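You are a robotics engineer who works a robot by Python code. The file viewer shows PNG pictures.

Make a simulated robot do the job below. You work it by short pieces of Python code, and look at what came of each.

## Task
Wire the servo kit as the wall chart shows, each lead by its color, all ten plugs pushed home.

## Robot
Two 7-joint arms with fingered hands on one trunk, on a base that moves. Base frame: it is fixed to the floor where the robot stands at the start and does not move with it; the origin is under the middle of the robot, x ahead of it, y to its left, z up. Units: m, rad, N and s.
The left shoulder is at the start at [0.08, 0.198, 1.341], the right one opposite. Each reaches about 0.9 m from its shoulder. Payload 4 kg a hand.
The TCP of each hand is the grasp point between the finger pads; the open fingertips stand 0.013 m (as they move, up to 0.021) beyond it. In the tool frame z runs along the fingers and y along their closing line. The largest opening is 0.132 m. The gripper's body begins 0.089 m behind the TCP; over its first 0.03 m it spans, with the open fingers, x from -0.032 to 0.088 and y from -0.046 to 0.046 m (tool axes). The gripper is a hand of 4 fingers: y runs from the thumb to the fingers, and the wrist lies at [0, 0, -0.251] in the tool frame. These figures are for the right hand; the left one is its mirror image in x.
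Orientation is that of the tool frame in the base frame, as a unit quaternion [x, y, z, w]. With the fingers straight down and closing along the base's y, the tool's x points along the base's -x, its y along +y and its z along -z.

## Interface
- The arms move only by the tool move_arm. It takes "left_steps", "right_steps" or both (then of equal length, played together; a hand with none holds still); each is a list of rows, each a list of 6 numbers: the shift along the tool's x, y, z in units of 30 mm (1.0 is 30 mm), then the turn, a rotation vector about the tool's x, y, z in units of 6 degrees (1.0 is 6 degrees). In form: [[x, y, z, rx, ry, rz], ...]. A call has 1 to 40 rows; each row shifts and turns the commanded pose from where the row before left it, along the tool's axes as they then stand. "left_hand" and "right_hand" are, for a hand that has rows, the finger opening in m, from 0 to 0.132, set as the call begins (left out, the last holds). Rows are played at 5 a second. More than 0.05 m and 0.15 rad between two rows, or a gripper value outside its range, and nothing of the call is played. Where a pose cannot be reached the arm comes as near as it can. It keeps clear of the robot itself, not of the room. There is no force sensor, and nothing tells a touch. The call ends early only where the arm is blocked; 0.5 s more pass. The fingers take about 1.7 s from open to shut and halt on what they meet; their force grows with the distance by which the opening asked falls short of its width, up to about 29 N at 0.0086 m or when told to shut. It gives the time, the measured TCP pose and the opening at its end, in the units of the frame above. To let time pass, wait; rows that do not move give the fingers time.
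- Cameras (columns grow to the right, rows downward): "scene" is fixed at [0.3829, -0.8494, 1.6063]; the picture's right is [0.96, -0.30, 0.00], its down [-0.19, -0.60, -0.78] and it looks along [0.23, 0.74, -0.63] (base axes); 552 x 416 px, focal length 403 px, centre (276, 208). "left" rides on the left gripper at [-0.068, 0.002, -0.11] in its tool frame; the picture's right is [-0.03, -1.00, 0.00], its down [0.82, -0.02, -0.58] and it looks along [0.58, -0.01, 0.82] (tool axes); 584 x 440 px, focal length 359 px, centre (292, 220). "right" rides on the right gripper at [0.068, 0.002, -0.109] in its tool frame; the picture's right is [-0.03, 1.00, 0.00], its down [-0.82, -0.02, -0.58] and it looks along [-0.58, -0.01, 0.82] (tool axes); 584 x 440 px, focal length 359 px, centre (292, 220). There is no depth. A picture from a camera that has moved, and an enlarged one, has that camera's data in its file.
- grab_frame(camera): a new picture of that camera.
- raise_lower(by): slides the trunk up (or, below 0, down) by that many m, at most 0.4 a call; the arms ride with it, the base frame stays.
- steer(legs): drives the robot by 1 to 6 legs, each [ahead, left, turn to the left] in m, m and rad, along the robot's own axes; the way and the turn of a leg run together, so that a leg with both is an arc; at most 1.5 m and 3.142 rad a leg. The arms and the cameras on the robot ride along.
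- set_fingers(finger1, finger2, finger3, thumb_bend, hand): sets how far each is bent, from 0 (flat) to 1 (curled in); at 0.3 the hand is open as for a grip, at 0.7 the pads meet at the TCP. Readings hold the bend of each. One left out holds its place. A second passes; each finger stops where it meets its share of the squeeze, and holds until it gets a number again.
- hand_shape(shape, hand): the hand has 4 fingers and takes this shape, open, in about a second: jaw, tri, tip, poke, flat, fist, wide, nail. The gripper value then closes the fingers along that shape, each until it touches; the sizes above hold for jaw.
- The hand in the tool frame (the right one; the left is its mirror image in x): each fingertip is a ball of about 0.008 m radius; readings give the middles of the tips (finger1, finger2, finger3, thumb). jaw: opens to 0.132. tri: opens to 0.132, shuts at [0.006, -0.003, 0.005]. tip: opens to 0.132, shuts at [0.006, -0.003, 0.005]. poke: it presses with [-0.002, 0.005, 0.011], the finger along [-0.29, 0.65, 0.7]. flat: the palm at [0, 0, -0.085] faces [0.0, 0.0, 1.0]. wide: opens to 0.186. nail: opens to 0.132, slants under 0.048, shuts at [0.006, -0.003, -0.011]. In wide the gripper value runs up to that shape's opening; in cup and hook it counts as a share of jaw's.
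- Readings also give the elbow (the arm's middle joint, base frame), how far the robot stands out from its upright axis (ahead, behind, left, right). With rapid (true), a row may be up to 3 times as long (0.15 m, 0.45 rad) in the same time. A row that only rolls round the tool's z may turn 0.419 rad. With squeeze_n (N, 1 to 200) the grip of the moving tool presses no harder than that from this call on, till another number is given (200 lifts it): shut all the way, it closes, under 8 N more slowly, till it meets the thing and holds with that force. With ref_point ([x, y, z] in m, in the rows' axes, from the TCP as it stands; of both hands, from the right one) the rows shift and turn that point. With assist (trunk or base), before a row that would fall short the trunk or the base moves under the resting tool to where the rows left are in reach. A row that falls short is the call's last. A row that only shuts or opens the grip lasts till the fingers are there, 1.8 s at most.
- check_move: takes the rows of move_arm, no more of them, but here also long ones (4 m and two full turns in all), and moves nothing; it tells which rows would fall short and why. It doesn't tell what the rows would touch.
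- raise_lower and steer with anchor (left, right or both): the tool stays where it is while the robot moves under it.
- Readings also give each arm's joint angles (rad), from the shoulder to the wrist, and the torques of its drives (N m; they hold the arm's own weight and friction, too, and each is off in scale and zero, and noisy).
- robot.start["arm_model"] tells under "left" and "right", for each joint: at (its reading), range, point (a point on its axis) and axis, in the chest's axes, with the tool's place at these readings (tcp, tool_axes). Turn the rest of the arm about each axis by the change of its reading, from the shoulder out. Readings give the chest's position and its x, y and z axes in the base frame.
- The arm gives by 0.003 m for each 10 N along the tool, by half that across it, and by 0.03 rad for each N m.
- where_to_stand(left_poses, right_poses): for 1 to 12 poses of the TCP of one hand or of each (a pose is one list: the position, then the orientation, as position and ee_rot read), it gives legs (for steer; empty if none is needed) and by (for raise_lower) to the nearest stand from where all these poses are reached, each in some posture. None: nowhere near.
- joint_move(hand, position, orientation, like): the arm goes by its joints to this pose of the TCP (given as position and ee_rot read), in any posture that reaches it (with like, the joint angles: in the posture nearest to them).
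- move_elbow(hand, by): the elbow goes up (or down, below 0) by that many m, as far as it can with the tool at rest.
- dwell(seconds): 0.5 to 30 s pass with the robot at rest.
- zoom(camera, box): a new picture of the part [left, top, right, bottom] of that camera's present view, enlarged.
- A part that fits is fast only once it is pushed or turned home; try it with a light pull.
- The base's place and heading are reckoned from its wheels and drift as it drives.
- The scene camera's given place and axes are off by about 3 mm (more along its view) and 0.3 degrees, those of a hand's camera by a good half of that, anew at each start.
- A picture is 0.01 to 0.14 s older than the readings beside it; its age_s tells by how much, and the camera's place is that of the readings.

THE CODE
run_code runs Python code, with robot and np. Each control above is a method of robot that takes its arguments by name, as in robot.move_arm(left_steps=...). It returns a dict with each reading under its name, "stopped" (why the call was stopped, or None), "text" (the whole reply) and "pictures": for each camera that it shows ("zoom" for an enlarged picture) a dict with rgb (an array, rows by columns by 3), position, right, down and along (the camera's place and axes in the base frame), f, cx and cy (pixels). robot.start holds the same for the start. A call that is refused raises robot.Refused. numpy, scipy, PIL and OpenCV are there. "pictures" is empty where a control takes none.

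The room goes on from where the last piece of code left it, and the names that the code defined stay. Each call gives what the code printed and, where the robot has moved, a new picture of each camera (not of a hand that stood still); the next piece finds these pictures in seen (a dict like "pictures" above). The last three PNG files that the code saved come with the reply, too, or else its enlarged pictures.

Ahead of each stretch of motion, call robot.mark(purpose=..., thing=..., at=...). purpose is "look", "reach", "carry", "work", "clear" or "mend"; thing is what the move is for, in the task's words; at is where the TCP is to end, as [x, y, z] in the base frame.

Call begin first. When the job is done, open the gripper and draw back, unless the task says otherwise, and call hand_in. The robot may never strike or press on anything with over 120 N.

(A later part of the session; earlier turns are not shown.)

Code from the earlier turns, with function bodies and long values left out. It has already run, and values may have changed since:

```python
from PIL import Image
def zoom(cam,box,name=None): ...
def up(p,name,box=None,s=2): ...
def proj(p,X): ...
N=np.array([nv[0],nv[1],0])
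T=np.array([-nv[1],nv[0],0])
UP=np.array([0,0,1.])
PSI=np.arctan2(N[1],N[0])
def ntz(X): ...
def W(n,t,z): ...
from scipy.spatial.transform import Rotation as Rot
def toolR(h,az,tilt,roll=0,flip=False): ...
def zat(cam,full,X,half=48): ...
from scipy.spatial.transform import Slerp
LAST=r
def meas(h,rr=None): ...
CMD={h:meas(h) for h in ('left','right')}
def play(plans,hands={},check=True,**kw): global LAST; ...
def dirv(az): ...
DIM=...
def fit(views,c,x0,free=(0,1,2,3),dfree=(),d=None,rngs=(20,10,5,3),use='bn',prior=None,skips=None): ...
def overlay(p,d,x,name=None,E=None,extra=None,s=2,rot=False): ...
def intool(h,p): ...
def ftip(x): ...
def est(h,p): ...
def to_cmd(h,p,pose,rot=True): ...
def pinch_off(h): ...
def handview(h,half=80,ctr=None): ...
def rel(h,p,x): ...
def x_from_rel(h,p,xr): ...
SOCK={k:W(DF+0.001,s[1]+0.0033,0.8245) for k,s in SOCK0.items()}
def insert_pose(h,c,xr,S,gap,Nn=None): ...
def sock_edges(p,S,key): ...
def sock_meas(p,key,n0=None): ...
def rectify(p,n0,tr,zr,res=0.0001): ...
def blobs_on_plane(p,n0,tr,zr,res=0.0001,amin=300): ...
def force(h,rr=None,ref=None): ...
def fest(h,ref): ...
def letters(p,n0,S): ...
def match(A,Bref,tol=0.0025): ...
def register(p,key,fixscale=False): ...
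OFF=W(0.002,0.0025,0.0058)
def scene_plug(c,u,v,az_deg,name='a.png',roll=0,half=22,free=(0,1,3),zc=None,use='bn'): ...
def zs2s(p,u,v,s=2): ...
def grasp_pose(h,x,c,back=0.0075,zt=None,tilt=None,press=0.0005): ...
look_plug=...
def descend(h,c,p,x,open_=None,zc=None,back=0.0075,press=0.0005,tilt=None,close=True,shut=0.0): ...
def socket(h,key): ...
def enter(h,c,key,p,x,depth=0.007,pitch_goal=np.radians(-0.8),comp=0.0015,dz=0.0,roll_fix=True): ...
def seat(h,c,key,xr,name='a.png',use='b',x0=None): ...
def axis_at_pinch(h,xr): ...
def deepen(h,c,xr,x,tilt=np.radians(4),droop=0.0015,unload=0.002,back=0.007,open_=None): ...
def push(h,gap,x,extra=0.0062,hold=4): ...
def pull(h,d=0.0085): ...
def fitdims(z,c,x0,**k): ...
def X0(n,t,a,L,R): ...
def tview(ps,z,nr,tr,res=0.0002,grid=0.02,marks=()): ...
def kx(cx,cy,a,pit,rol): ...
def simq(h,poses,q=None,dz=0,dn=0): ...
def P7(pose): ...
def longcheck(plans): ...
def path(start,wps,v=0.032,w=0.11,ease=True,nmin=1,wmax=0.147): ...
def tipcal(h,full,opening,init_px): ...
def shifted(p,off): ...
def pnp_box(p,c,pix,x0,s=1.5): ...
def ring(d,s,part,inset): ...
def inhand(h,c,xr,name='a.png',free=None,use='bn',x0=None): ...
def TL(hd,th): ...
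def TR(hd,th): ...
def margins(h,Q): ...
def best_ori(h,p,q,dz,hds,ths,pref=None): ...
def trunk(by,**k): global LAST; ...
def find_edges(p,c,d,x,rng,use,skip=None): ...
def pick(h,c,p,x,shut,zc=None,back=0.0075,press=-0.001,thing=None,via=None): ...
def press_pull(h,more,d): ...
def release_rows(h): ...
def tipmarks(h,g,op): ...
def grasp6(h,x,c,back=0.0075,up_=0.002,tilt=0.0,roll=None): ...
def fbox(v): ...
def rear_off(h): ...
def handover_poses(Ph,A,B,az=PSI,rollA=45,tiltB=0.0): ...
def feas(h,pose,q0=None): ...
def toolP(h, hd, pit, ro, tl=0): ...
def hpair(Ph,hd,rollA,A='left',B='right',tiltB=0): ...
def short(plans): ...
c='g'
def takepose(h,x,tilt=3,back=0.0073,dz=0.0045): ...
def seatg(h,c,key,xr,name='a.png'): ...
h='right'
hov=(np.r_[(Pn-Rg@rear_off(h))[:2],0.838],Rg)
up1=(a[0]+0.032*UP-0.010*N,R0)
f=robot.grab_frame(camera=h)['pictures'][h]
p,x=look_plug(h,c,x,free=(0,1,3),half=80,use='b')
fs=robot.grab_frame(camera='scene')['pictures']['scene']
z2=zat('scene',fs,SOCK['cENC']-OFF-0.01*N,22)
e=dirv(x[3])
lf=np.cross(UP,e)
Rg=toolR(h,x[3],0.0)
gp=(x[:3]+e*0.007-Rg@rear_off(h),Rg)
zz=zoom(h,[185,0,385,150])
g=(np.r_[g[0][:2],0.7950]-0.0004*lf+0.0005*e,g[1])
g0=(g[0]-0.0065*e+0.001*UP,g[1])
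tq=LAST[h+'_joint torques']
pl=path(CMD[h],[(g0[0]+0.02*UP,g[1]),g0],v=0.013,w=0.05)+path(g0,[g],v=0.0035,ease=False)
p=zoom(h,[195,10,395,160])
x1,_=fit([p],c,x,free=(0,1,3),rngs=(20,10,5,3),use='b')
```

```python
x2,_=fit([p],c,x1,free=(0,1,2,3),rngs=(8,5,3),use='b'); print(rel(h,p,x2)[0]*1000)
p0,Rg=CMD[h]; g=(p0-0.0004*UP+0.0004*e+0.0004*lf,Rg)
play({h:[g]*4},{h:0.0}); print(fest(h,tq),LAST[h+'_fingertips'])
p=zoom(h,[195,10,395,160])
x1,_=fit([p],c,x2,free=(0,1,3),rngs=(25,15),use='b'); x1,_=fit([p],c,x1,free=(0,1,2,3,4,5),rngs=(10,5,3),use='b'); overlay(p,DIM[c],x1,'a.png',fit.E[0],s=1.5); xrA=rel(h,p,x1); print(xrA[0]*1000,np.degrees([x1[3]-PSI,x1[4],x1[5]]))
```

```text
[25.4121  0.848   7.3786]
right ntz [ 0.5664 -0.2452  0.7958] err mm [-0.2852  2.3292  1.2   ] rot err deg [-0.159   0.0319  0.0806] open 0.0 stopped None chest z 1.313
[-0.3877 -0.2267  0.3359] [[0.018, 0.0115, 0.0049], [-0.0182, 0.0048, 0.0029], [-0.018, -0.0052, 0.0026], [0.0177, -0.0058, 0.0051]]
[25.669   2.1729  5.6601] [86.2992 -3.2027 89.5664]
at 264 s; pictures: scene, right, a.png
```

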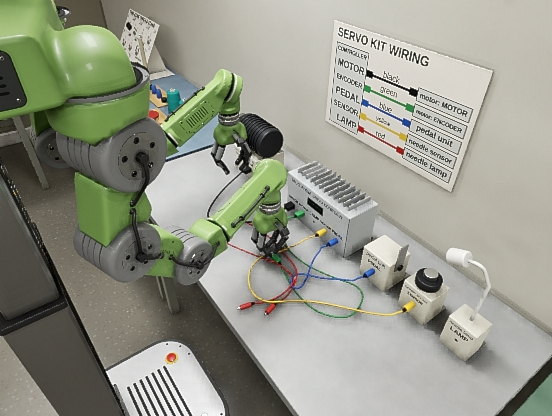

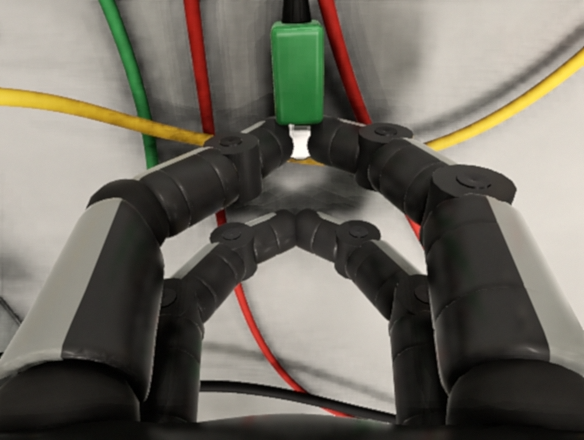

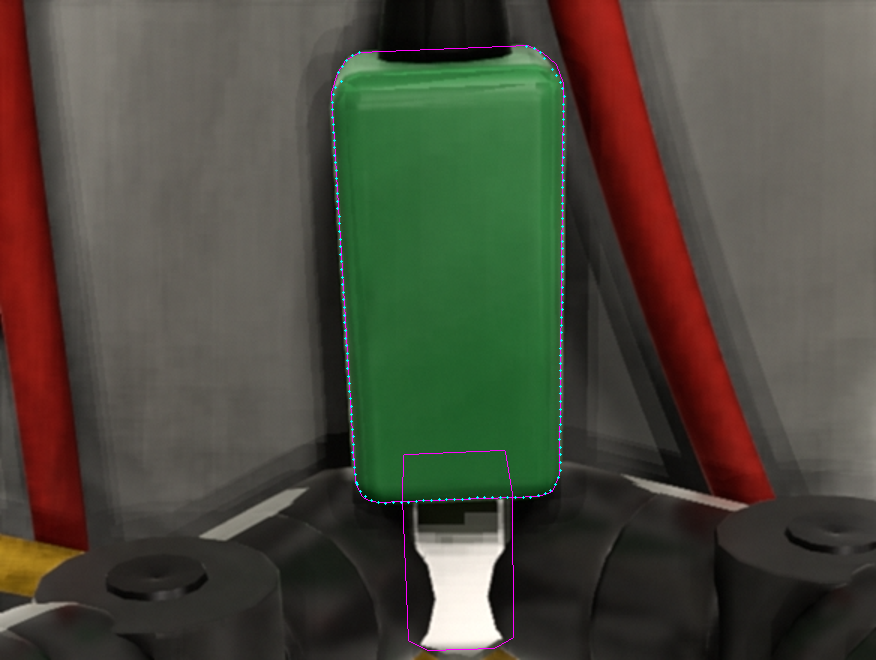

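```python
Ph=W(0.62,-0.085,0.888); hd=80; rB=-4
RA=toolP('right',hd,0,rB-90); RB=toolP('left',hd,0,rB,3); e2=dirv(PSI+np.radians(hd))
gA=(Ph-RA@xrA[0],RA); gB=(Ph-e2*0.0205-RB@pinch_off('left'),RB); pB=(gB[0]-0.047*RB[:,2]-0.006*e2,RB)
p0,R0=CMD['right']; sl=Slerp([0,1],Rot.from_matrix([R0,RA]))
plA=path(CMD['right'],[(p0+0.02*UP,R0),(p0+0.048*UP+0.012*e,sl(0.08).as_matrix()),(W(0.60,-0.165,0.878),sl(0.68).as_matrix()),gA],v=0.022,w=0.11)
q0,RB0=CMD['left']; Rw=toolP('left',hd,0,-12)
wait=(W(0.63,0.005,0.985),Rw)
pl1=path(CMD['left'],[wait],v=0.012); pl2=path(wait,[(W(0.622,-0.085,0.978),toolP('left',hd,0,-10,1)),pB],v=0.022)
plB=pl1+[wait]*(len(plA)-4-len(pl1))+pl2
print(len(plA),len(plB),margins('right',simq('right',plA)),margins('left',simq('left',plB)))
msg=short({'right':plA,'left':plB+path(pB,[gB],v=0.0125,ease=False)}); print(msg)
if 'short' not in msg:
    robot.mark(purpose='carry',thing='second green plug, to the left hand',at=[float(a) for a in gA[0]])
    play({'right':plA,'left':plB},{'right':0.0,'left':0.030})
    p=zoom('right',[195,10,395,160]); x=x_from_rel('right',p,xrA); overlay(p,DIM[c],x,'a.png',None,s=1.2)
```

```text
19 23 (array([0.74, 0.69, 0.61, 0.89, 0.52, 0.6 , 1.57]), np.float64(0.0)) (array([1.47, 0.94, 0.59, 1.18, 0.93, 0.02, 0.94]), np.float64(0.2))
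every row is in reach
right ntz [ 0.6176 -0.057   0.8908] err mm [-1.1178  1.7311  1.0272] rot err deg [0.069  0.0789 0.1565] open 0.0 stopped None chest z 1.3168
left ntz [ 0.6099 -0.1302  0.9427] err mm [1.6132 0.6904 3.8375] rot err deg [-0.0311  0.0488  0.0836] open 0.029 stopped None chest z 1.3168
at 269 s; pictures: scene, right, left, a.png
```

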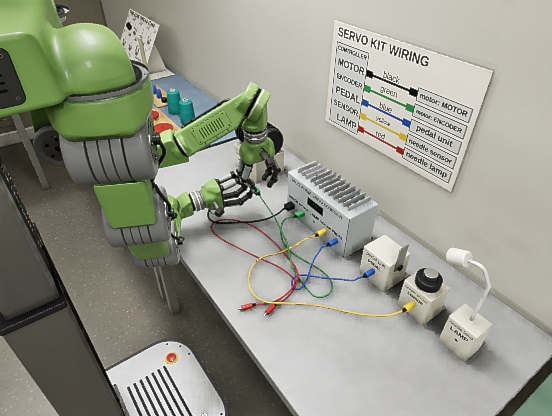

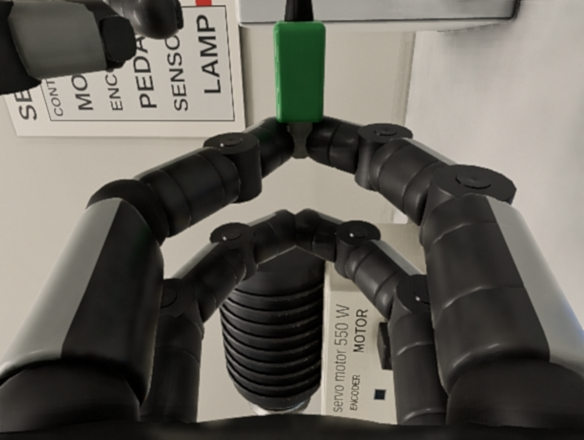

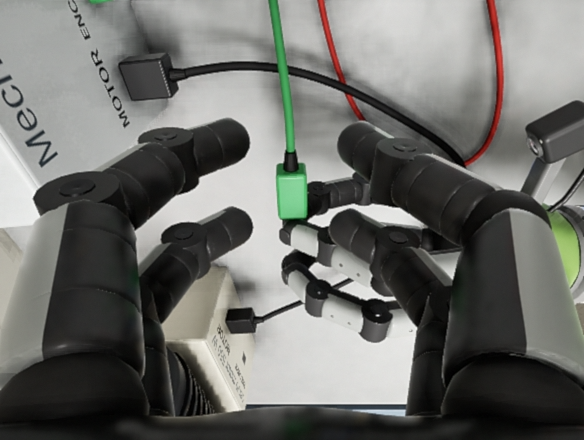

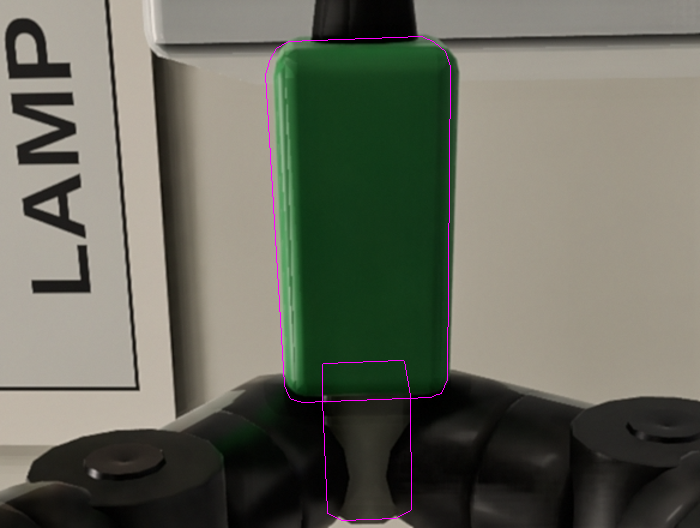

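```python
xl,_=fit([p],c,x,free=(0,1,2,3,4),rngs=(12,8,5,3),use='b'); dA=meas('right')[0]-est('right',p)[0]
print('right view',ntz(xl[:3]),np.degrees([xl[3]-PSI,xl[4],xl[5]]),fit.rms,'meas frame',ntz(xl[:3]+dA))
h='left'; f=robot.grab_frame(camera=h)['pictures'][h]; dB=meas(h)[0]-est(h,f)[0]
x=xl.copy(); x[:3]+=dA-dB; e=dirv(x[3])
p=zat(h,f,x[:3]-e*0.018,80)
x,_=fit([p],c,x,free=(0,1,3),rngs=(30,20,10,5,3),use='b'); print('left, z fixed',ntz(x[:3]+dB),np.degrees([x[3]-PSI,x[4],x[5]]),fit.rms)
overlay(p,DIM[c],x,'a.png',fit.E[0],s=1.5)
x2,_=fit([p],c,x,free=(0,1,2,3),rngs=(5,3),use='b'); print('left, z free',ntz(x2[:3]+dB),np.degrees([x2[3]-PSI,x2[4],x2[5]]),fit.rms)
z1=zoom('scene',[225,205,365,310]); up(z1,'c.png',s=2)
```

```text
right view [ 0.618  -0.0859  0.8883] [84.4579 -0.3564 -4.4082] 0.2687170852632903 meas frame [ 0.6191 -0.0836  0.8889]
left, z fixed [ 0.6205 -0.0834  0.8889] [83.0212 -0.3564 -4.4082] 0.8713009335463653
left, z free [ 0.62   -0.0855  0.8918] [83.2055 -0.3564 -4.4082] 0.23121225010578428
at 269 s; pictures: a.png, c.png
```

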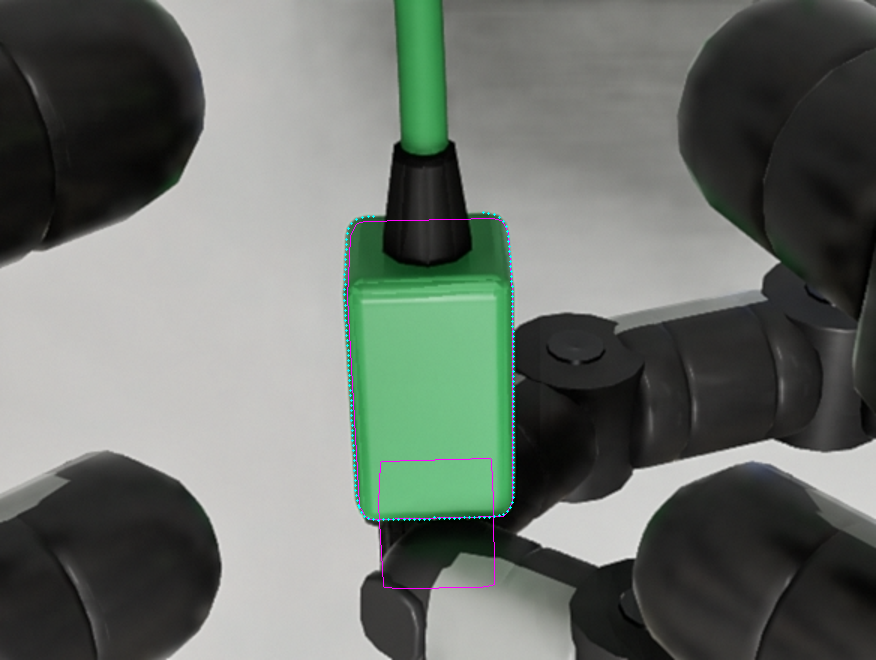

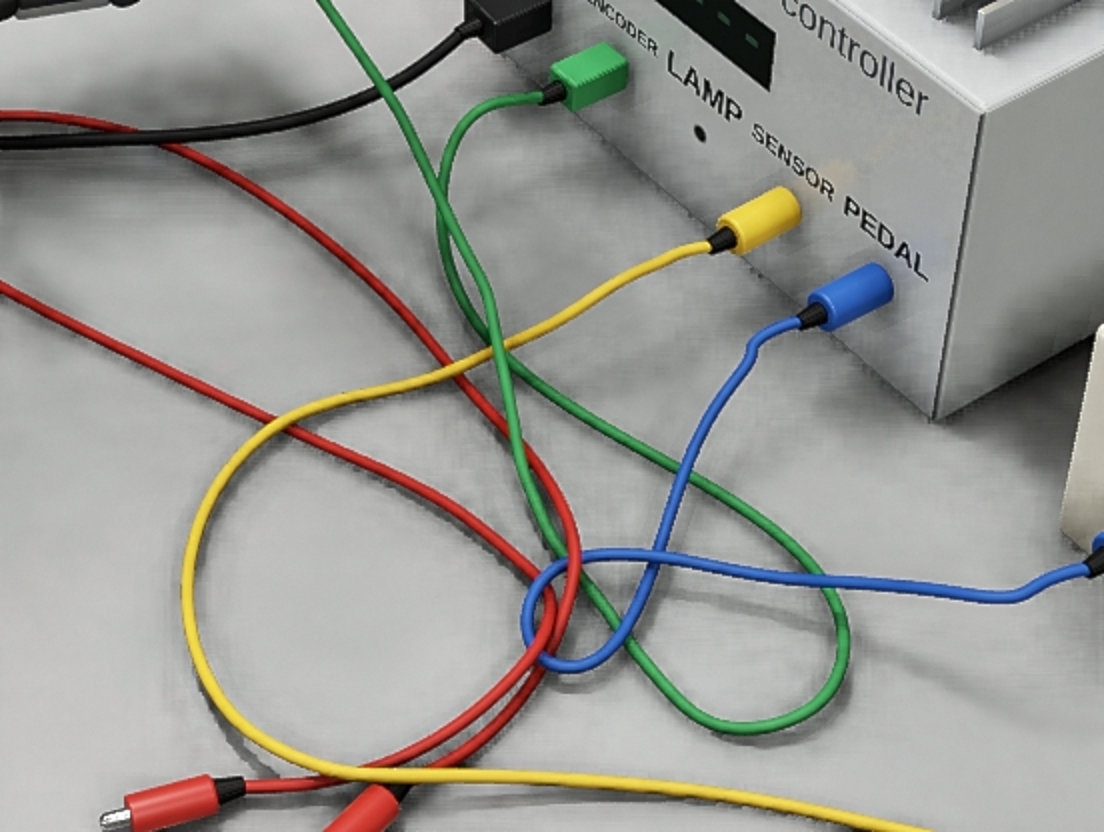

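```python
DIM['g'].update(w=0.0158,h=0.0148,L=0.028,wn=0.012,hn=0.008,ln=0.0122)
x,_=fit([p],c,x,free=(0,1,2,3),rngs=(5,3),use='b'); print('left',ntz(x[:3]+dB),np.degrees([x[3]-PSI,x[4],x[5]]),fit.rms)
g=to_cmd(h,p,takepose(h,x,tilt=3.5,back=0.0075,dz=0.005),rot=False)
print(ntz(g[0]-CMD[h][0]),np.degrees(Rot.from_matrix(CMD[h][1].T@g[1]).as_rotvec()))
pl=path(CMD[h],[(g[0]-0.028*g[1][:,2]-0.001*e,g[1]),g],v=0.013,w=0.05)
msg=short({h:pl}); print(msg)
if 'short' not in msg:
    robot.mark(purpose='reach',thing='second green plug, in the right hand',at=[float(a) for a in g[0]])
    tq=LAST[h+'_joint torques']
    play({h:pl}); print(fest(h,tq))
    p=handview(h,90); x,_=fit([p],c,x,free=(0,1,3),rngs=(30,20,10),use='b'); x,_=fit([p],c,x,free=(0,1,2,3),rngs=(8,5,3),use='b'); overlay(p,DIM[c],x,'a.png',fit.E[0],s=1.5)
    xr=rel(h,p,x); print(axis_at_pinch(h,xr),xr[1].round(3))
    fr=robot.grab_frame(camera='right')['pictures']['right']; up(fr,'b.png',s=2)
    P_,R_=meas(h); print('by right view',R_.T@(xl[:3]+dA-P_))
```

```text
left [ 0.6205 -0.0833  0.8886] [83.2095 -0.3564 -4.4082] 0.23703956996683928
[ 0.0057  0.0084 -0.0504] [-0.2174  1.0905 -3.1923]
every row is in reach
left ntz [ 0.6168 -0.1228  0.8934] err mm [ 2.7531 -0.327   4.9543] rot err deg [-0.0026 -0.1326 -0.208 ] open 0.029 stopped None chest z 1.3089
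[ 0.0964 -0.1268 -0.3652]
(array([ 0.018 , -0.0012,  0.005 ]), np.float64(0.02158768487131763)) [[ 0.998 -0.003  0.059]
 [-0.003 -1.     0.002]
 [ 0.059 -0.002 -0.998]]
by right view [ 0.0388 -0.0028  0.0069]
at 271 s; pictures: scene, left, a.png, b.png
```

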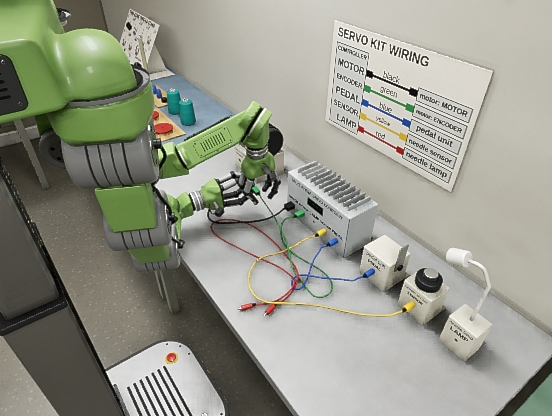

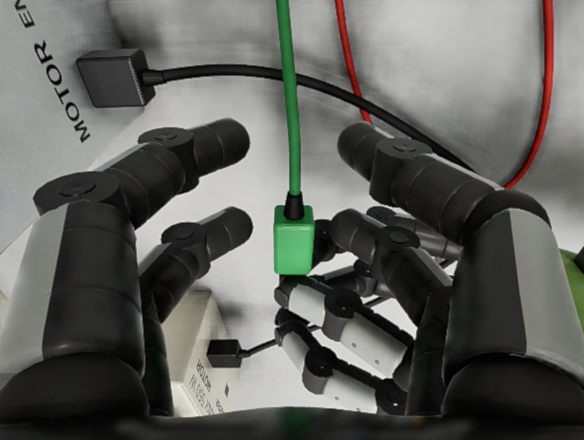

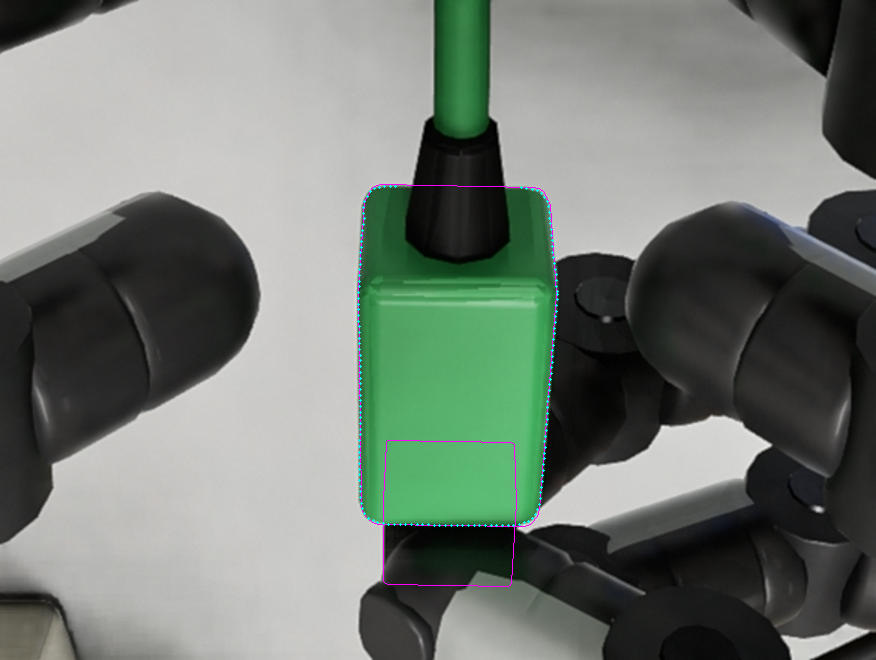

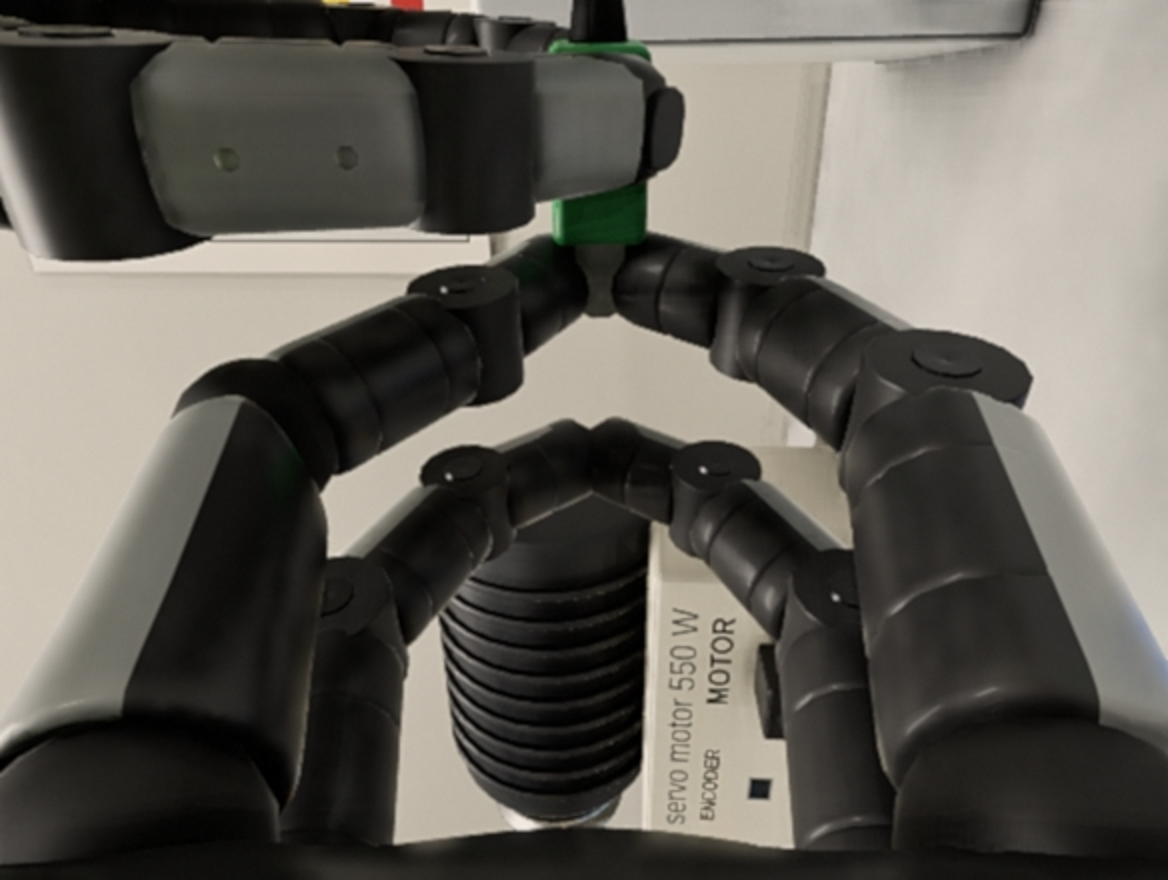

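```python
p0,R0=CMD['left']; g=(p0-R0[:,1]*0.0008+0.0004*e,R0)
play({'left':[g]*4},{'left':0.005}); print(LAST['left_fingertips'])
p,x,xr=inhand('left',c,None,x0=x,use='b',free=(0,1,2,3)); print(axis_at_pinch('left',xr))
key='mENC'; h='left'
tg=insert_pose(h,c,xr,SOCK[key],0.0122+0.019); print(ntz(tg[0]),ntz(tg[1][:,2]),ntz(tg[1][:,0]))
p0,R0=CMD['right']; back=(p0-0.08*R0[:,2]+0.003*e,R0)
waitR=(W(0.59,-0.42,0.925),TR(110,0)); sl=Slerp([0,1],Rot.from_matrix([R0,waitR[1]]))
r1=[(p0,R0)]*2+path((p0,R0),[back],v=0.022,ease=False)
plA=r1+[back]*3+path(back,[(W(0.55,-0.16,0.915),sl(0.2).as_matrix()),(W(0.585,-0.32,0.93),sl(0.65).as_matrix()),waitR],v=0.034,w=0.12)
q0,RB0=CMD[h]; sl=Slerp([0,1],Rot.from_matrix([RB0,tg[1]]))
plB=[(q0,RB0)]*(len(r1))+path(CMD[h],[(W(0.632,0.0,0.888),sl(0.15).as_matrix()),(W(0.628,0.13,0.872),sl(0.7).as_matrix()),(tg[0]-0.016*N+0.010*UP,tg[1]),tg],v=0.026,w=0.12)
print(len(plA),len(plB),margins('right',simq('right',plA)),margins(h,simq(h,plB))); msg=short({'right':plA,'left':plB}); print(msg)
```

```text
left ntz [ 0.6142 -0.1232  0.8905] err mm [ 0.9457 -1.2354  2.1158] rot err deg [-0.0991 -0.1941 -0.2139] open 0.009 stopped None chest z 1.3089
[[-0.0178, 0.0059, 0.0019], [0.0182, 0.0122, 0.0053], [0.0176, -0.0133, 0.0042], [-0.0174, -0.0073, 0.0031]]
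plug ntz [ 0.6208 -0.0829  0.8852] yaw/pitch/roll [83.0172 -0.3564 -4.9372] rms 0.34 in tool [38.6817  0.2228  3.8925] [ 0.9983 -0.0006  0.0586]
(array([0.018 , 0.0002, 0.0027]), np.float64(0.02071733267180468))
[0.6503 0.17   0.8258] [ 0.0586  0.0065 -0.9983] [ 0.9983 -0.001   0.0586]
27 25 (array([0.54, 0.45, 0.3 , 0.56, 0.42, 0.25, 1.46]), np.float64(0.2)) (array([1.48, 0.94, 0.58, 0.76, 0.39, 0.38, 0.6 ]), np.float64(0.2))
every row is in reach
at 273 s; pictures: scene, left, a.png
```

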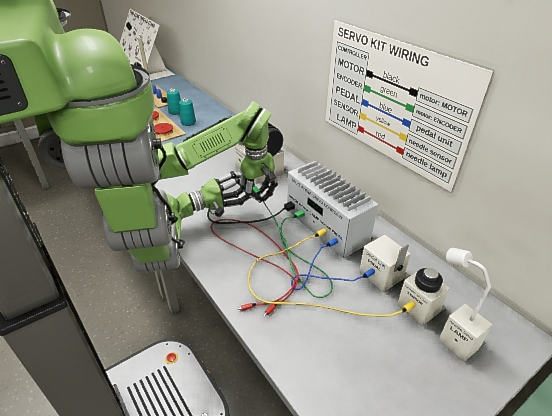

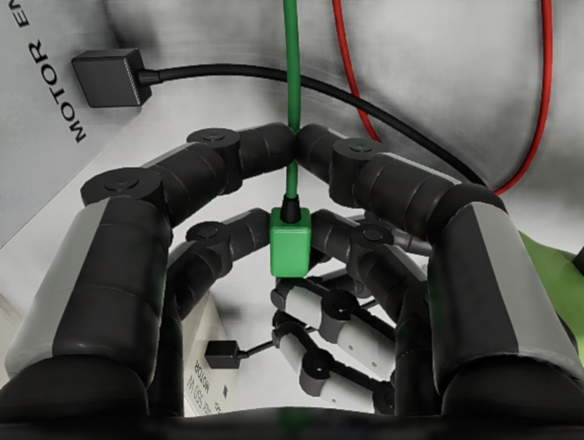

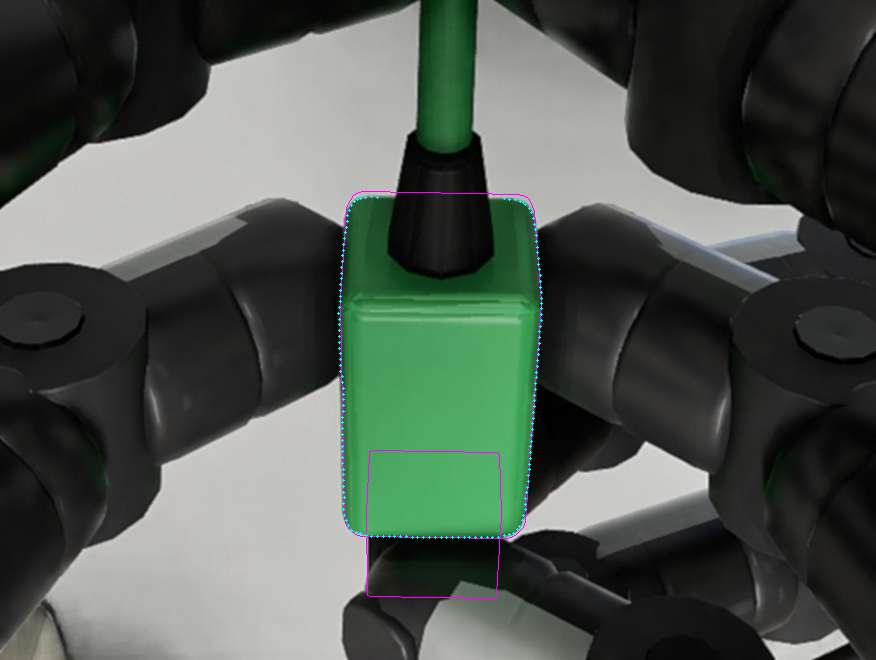

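```python
robot.mark(purpose='carry',thing='second green plug to the motor ENCODER socket',at=[float(a) for a in tg[0]])
play({'right':plA,'left':plB},{'right':0.026,'left':0.0})
p,x,xr=inhand(h,c,xr); print(axis_at_pinch(h,xr),LAST['left_fingertips'])
SOCK[key]=SOCK[key]+est(h,p)[0]-meas(h)[0]
f=robot.grab_frame(camera=h)['pictures'][h]; z=zat(h,f,SOCK[key]+0.007*UP,100); print(proj(z,SOCK[key])); up(z,'b.png',s=1.3)
z1=zoom('scene',[200,160,370,288]); up(z1,'c.png',s=2)
```

```text
right ntz [ 0.5887 -0.4202  0.9251] err mm [-1.3045 -0.2217  0.1   ] rot err deg [-0.0024  0.1621  0.3292] open 0.0279 stopped None chest z 1.3108
left ntz [0.6524 0.1682 0.8287] err mm [ 2.1768 -1.7779  2.8794] rot err deg [-0.2237 -0.0307  0.0077] open 0.0074 stopped None chest z 1.3108
plug ntz [0.6913 0.1673 0.822 ] yaw/pitch/roll [-0.1956  3.0184  0.1279] rms 0.26 in tool [38.9681  0.5359  4.2531] [0.9938 0.004  0.1112]
(array([0.018 , 0.0005, 0.0019]), np.float64(0.021099133370126377)) [[-0.0181, 0.0037, 0.0021], [0.0182, 0.0122, 0.0053], [0.018, -0.0121, 0.0045], [-0.0175, -0.0045, 0.0026]]
[294.4162 187.1808]
at 282 s; pictures: scene, right, left, a.png, b.png, c.png
```

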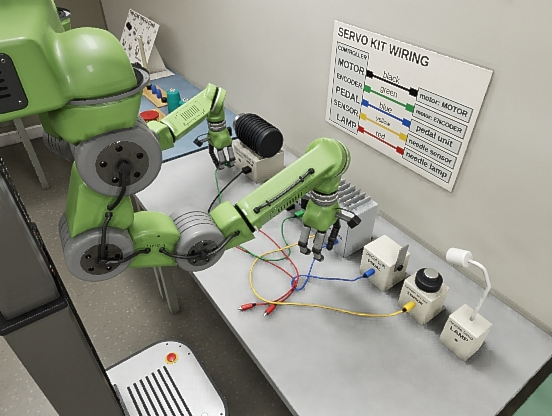

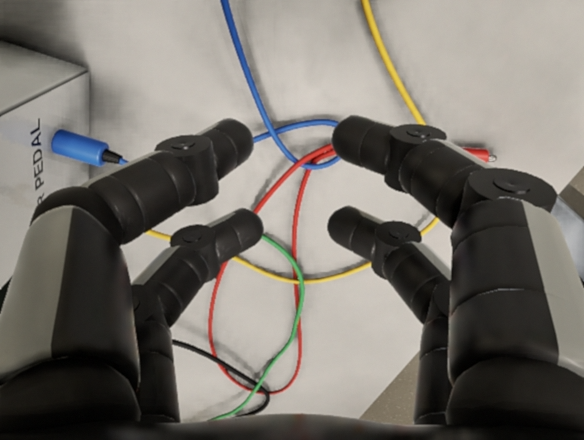

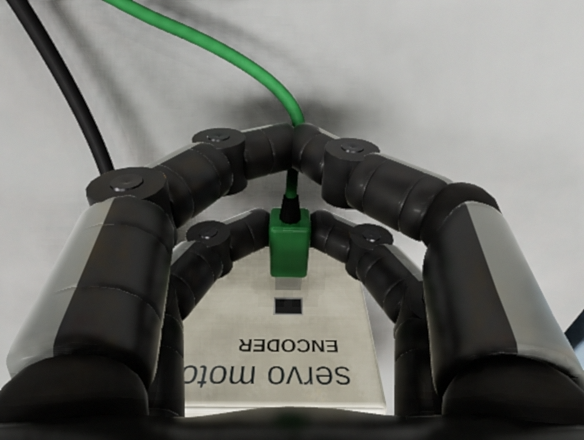

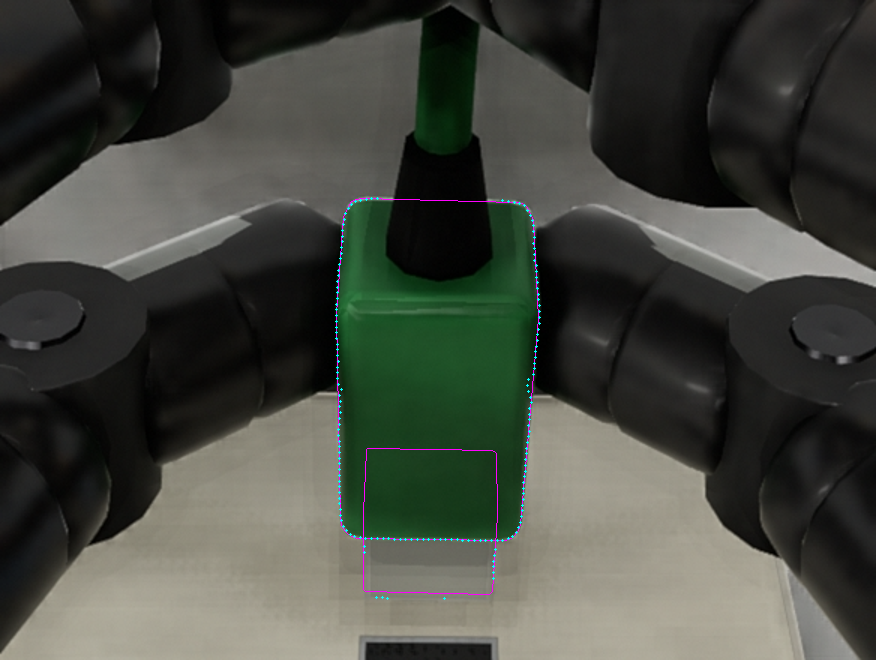

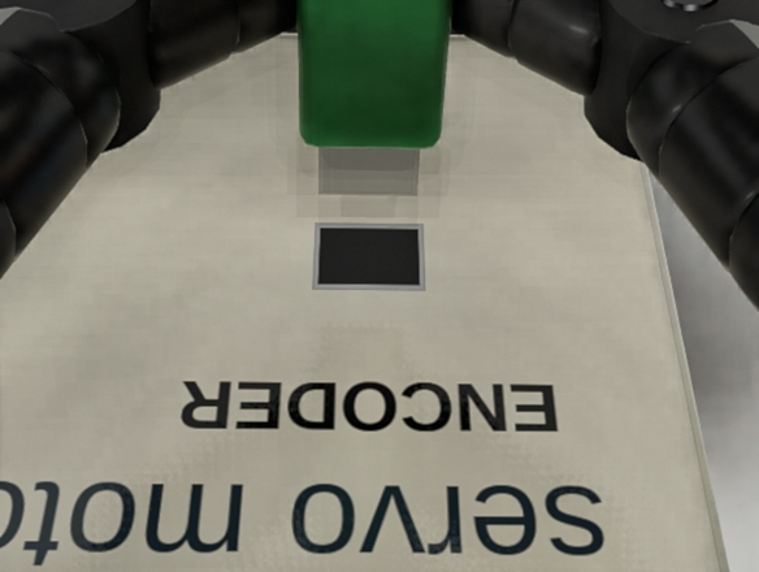

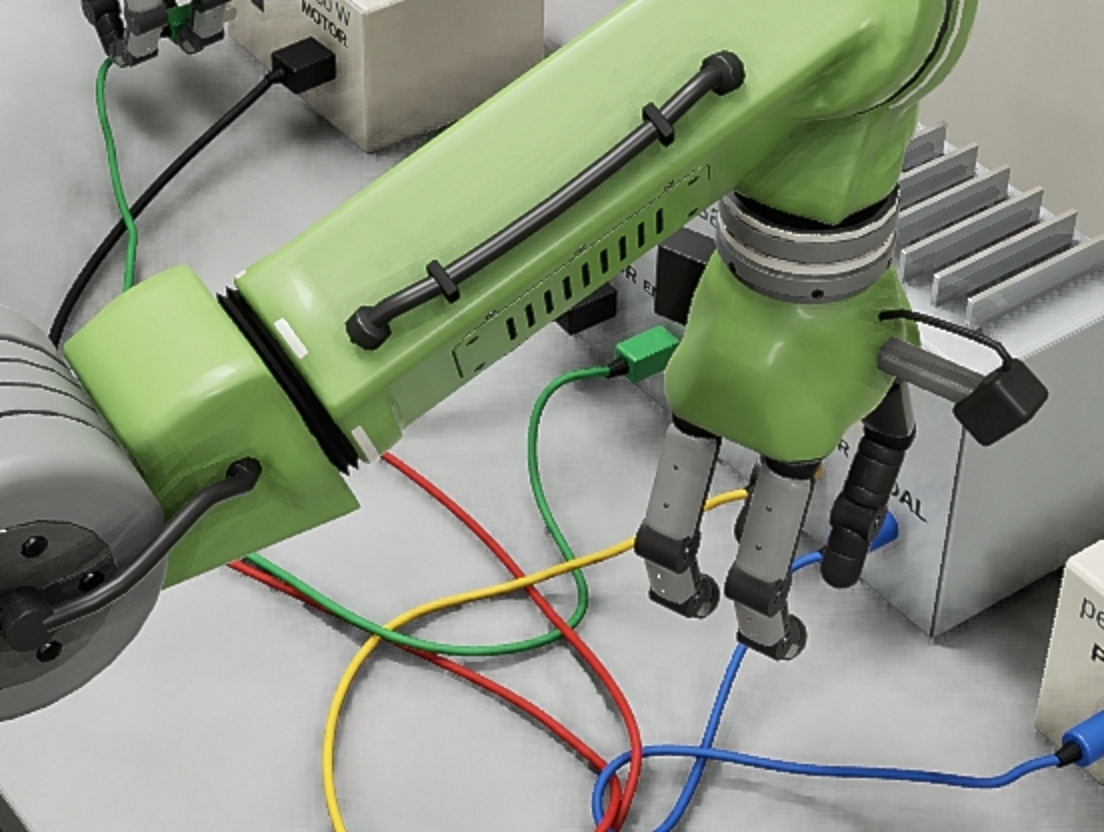

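```python
x[4]=np.radians(1.2); x,_=fit([p],c,x,free=(0,1,2,3),rngs=(8,5,3),use='bn'); xr=rel(h,p,x); print(ntz(x[:3]),xr[0]*1000,fit.rms)
S=socket(h,key); print(ntz(S-x[:3])*1000)
tq0=LAST[h+'_joint torques']
pl=enter(h,c,key,p,x,depth=-0.004,comp=0.001,pitch_goal=np.radians(0.5),dz=-0.0003)
robot.mark(purpose='work',thing='second green plug into the motor ENCODER socket',at=[float(a) for a in pl[-1][0]+0.016*N])
play({h:pl})
p,x,xr1=seatg(h,c,key,xr)
z=zoom(h,[254,256,326,310]); im=np.asarray(z['rgb']).astype(float); Image.fromarray((255*(im/255)**0.6).astype('uint8')).resize((876,660),Image.BICUBIC).save('b.png')
```

```text
[0.6915 0.1673 0.8221] [39.1949  0.5316  4.2201] 0.43591346256351926
mENC socket [0.7215 0.1676 0.8207] size [13.1528  9.1209] letters 6 of 7 k 1.0103 k_disc 0.9969 res 0.09434711376122244
[29.9684  0.3095 -1.4001]
turn deg [-0.1291 -0.6998  0.1917] lat mm [-0.      0.3499 -1.4446] dist 0.017771129739117143
left ntz [0.6668 0.1689 0.8265] err mm [ 1.7854 -1.2386  2.7551] rot err deg [ 0.1541  0.0491 -0.1779] open 0.0074 stopped None chest z 1.3071
socket [0.7216 0.1682 0.8219] letters 7 err 0.03; socket-plug mm [14.9209 -0.4322  1.622 ]; GAP on axis 16.82; ypr [-0.2575  0.5341  0.2487] in tool [39.0428  0.5656  4.0989] force [ 0.2133 -0.2653  0.3054]
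at 288 s; pictures: scene, left, a.png, b.png
```

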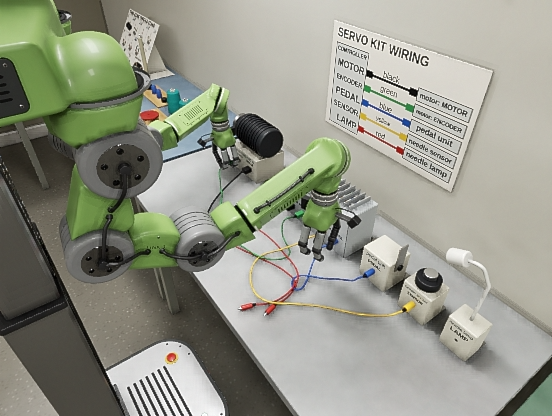

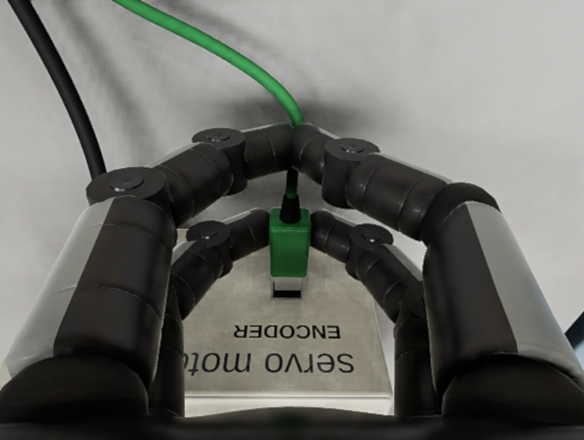

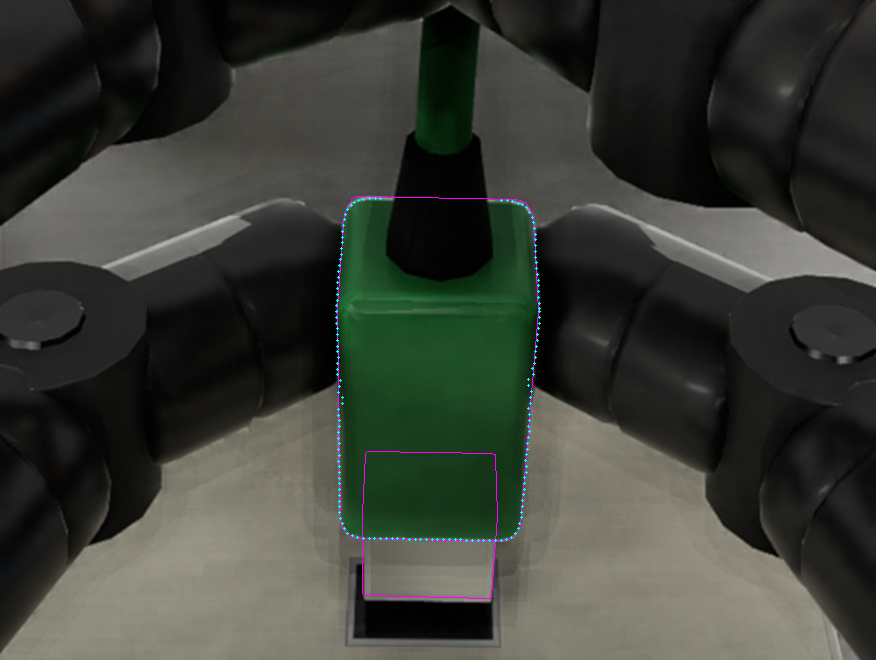

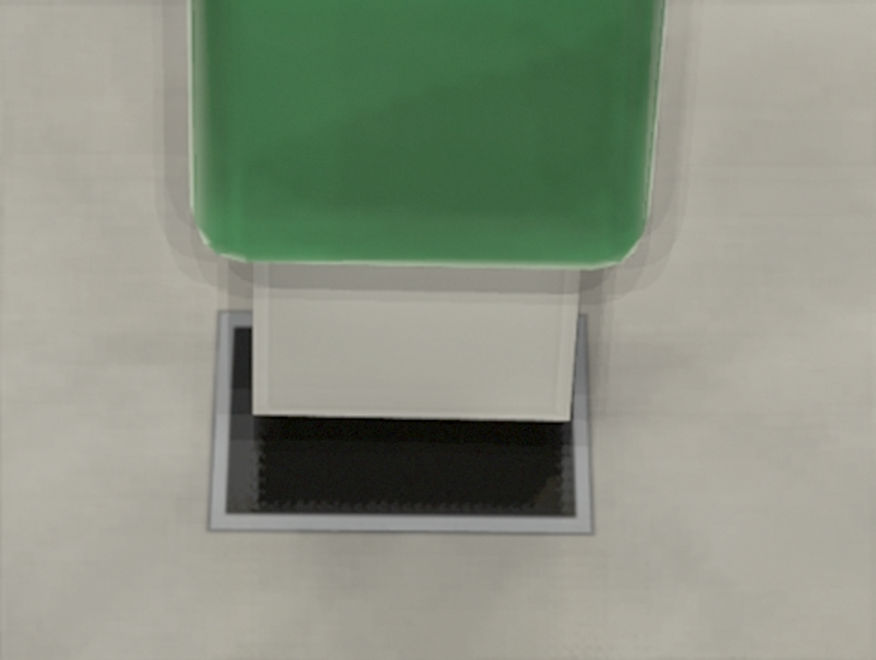

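```python
p0,R0=CMD[h]; d_=0.0018*UP-0.0004*T
play({h:[(p0+d_+0.001*N,R0),(p0+d_+0.004*N,R0),(p0+d_+0.0075*N,R0),(p0+d_+0.011*N,R0)]})
p,x,xr1=seatg(h,c,key,xr)
z=zoom(h,[254,256,326,310]); im=np.asarray(z['rgb']).astype(float); Image.fromarray((255*(im/255)**0.6).astype('uint8')).resize((876,660),Image.BICUBIC).save('b.png')
```

```text
left ntz [0.6757 0.1692 0.8259] err mm [-0.2659 -0.5384  0.3551] rot err deg [ 0.0773  0.2933 -0.1801] open 0.0074 stopped None chest z 1.3068
socket [0.7209 0.1678 0.8212] letters 7 err 0.05; socket-plug mm [ 6.0914 -0.0688  0.2214]; GAP on axis 6.47; ypr [-0.0266  0.8566  0.2442] in tool [38.4146  0.4283  3.5594] force [ 7.1359 -0.2978 -0.0052]
at 289 s; pictures: scene, left, a.png, b.png
```

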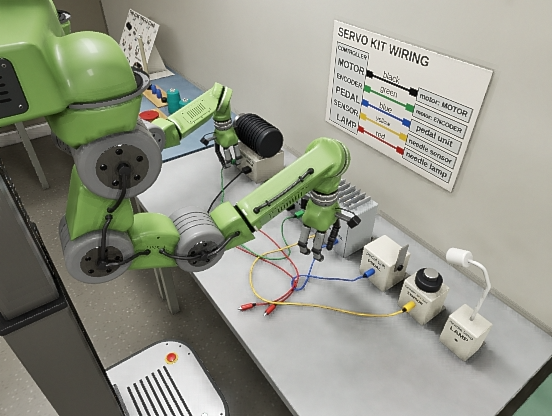

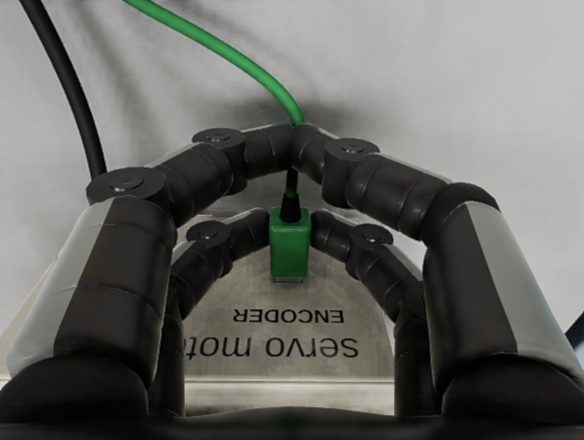

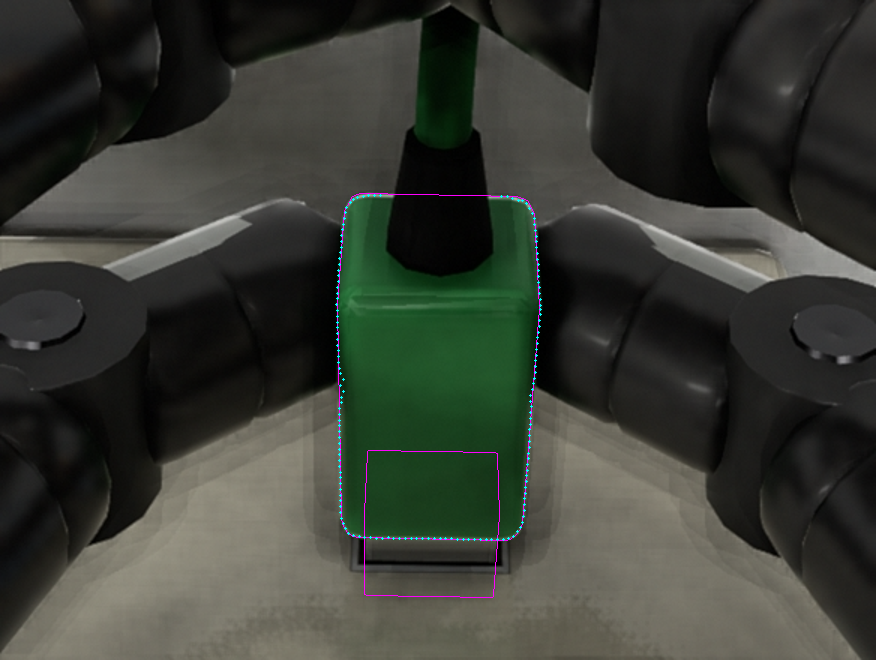

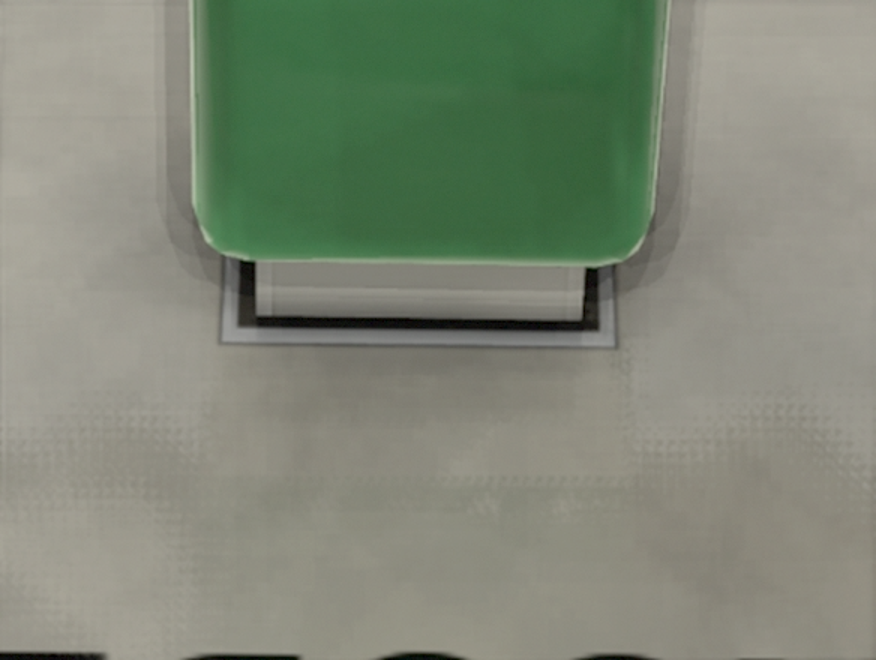

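```python
xx=x.copy(); xx[4]=np.radians(-4.3); xx[3]=PSI
push(h,seat.gap,xx,extra=0.0058,hold=0)
p,x,xr1=seatg(h,c,key,xr)
```

```text
left ntz [0.6814 0.169  0.8275] err mm [-6.9028 -0.7183  0.4576] rot err deg [0.01   0.6478 0.0631] open 0.0074 stopped None chest z 1.3079
socket [0.7214 0.1675 0.8211] letters 7 err 0.07; socket-plug mm [0.3266 0.1912 0.1508]; GAP on axis 0.55; ypr [ 0.2649  1.1269 -0.0853] in tool [37.887   0.3832  3.7921] force [23.703  -0.4487 -3.9499]
at 290 s; pictures: scene, left, a.png
```

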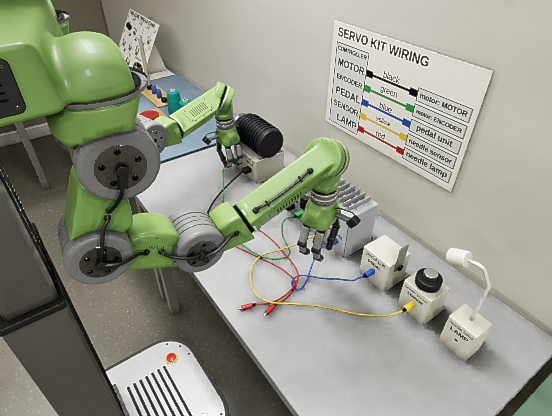

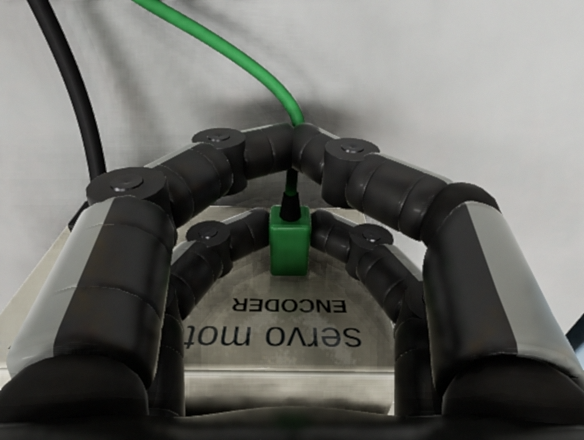

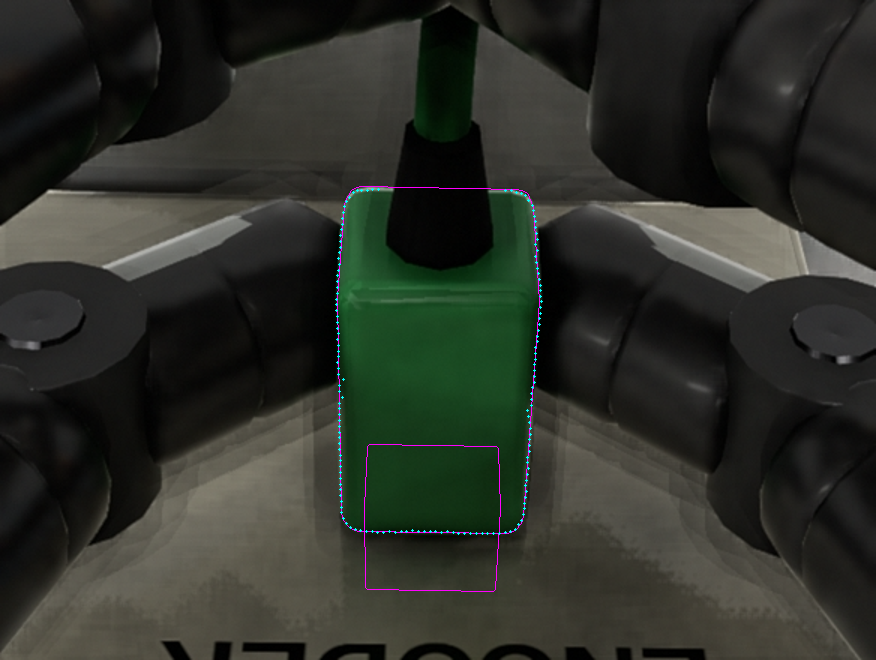

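```python
pull(h,0.0115)
p,x,xr1=seatg(h,c,key,xr)
```

```text
left ntz [0.6799 0.1688 0.8281] err mm [ 3.143  -0.9738  1.0576] rot err deg [-0.072   0.0853 -0.1858] open 0.0074 stopped None chest z 1.3065
socket [0.7222 0.1675 0.821 ] letters 7 err 0.04; socket-plug mm [ 0.7366  0.1861 -0.6497]; GAP on axis 0.11; ypr [0.3011 0.724  0.2121] in tool [38.7093  0.1608  4.6659] force [-3.6021 -0.7164  5.138 ]
at 291 s; pictures: scene, a.png
```

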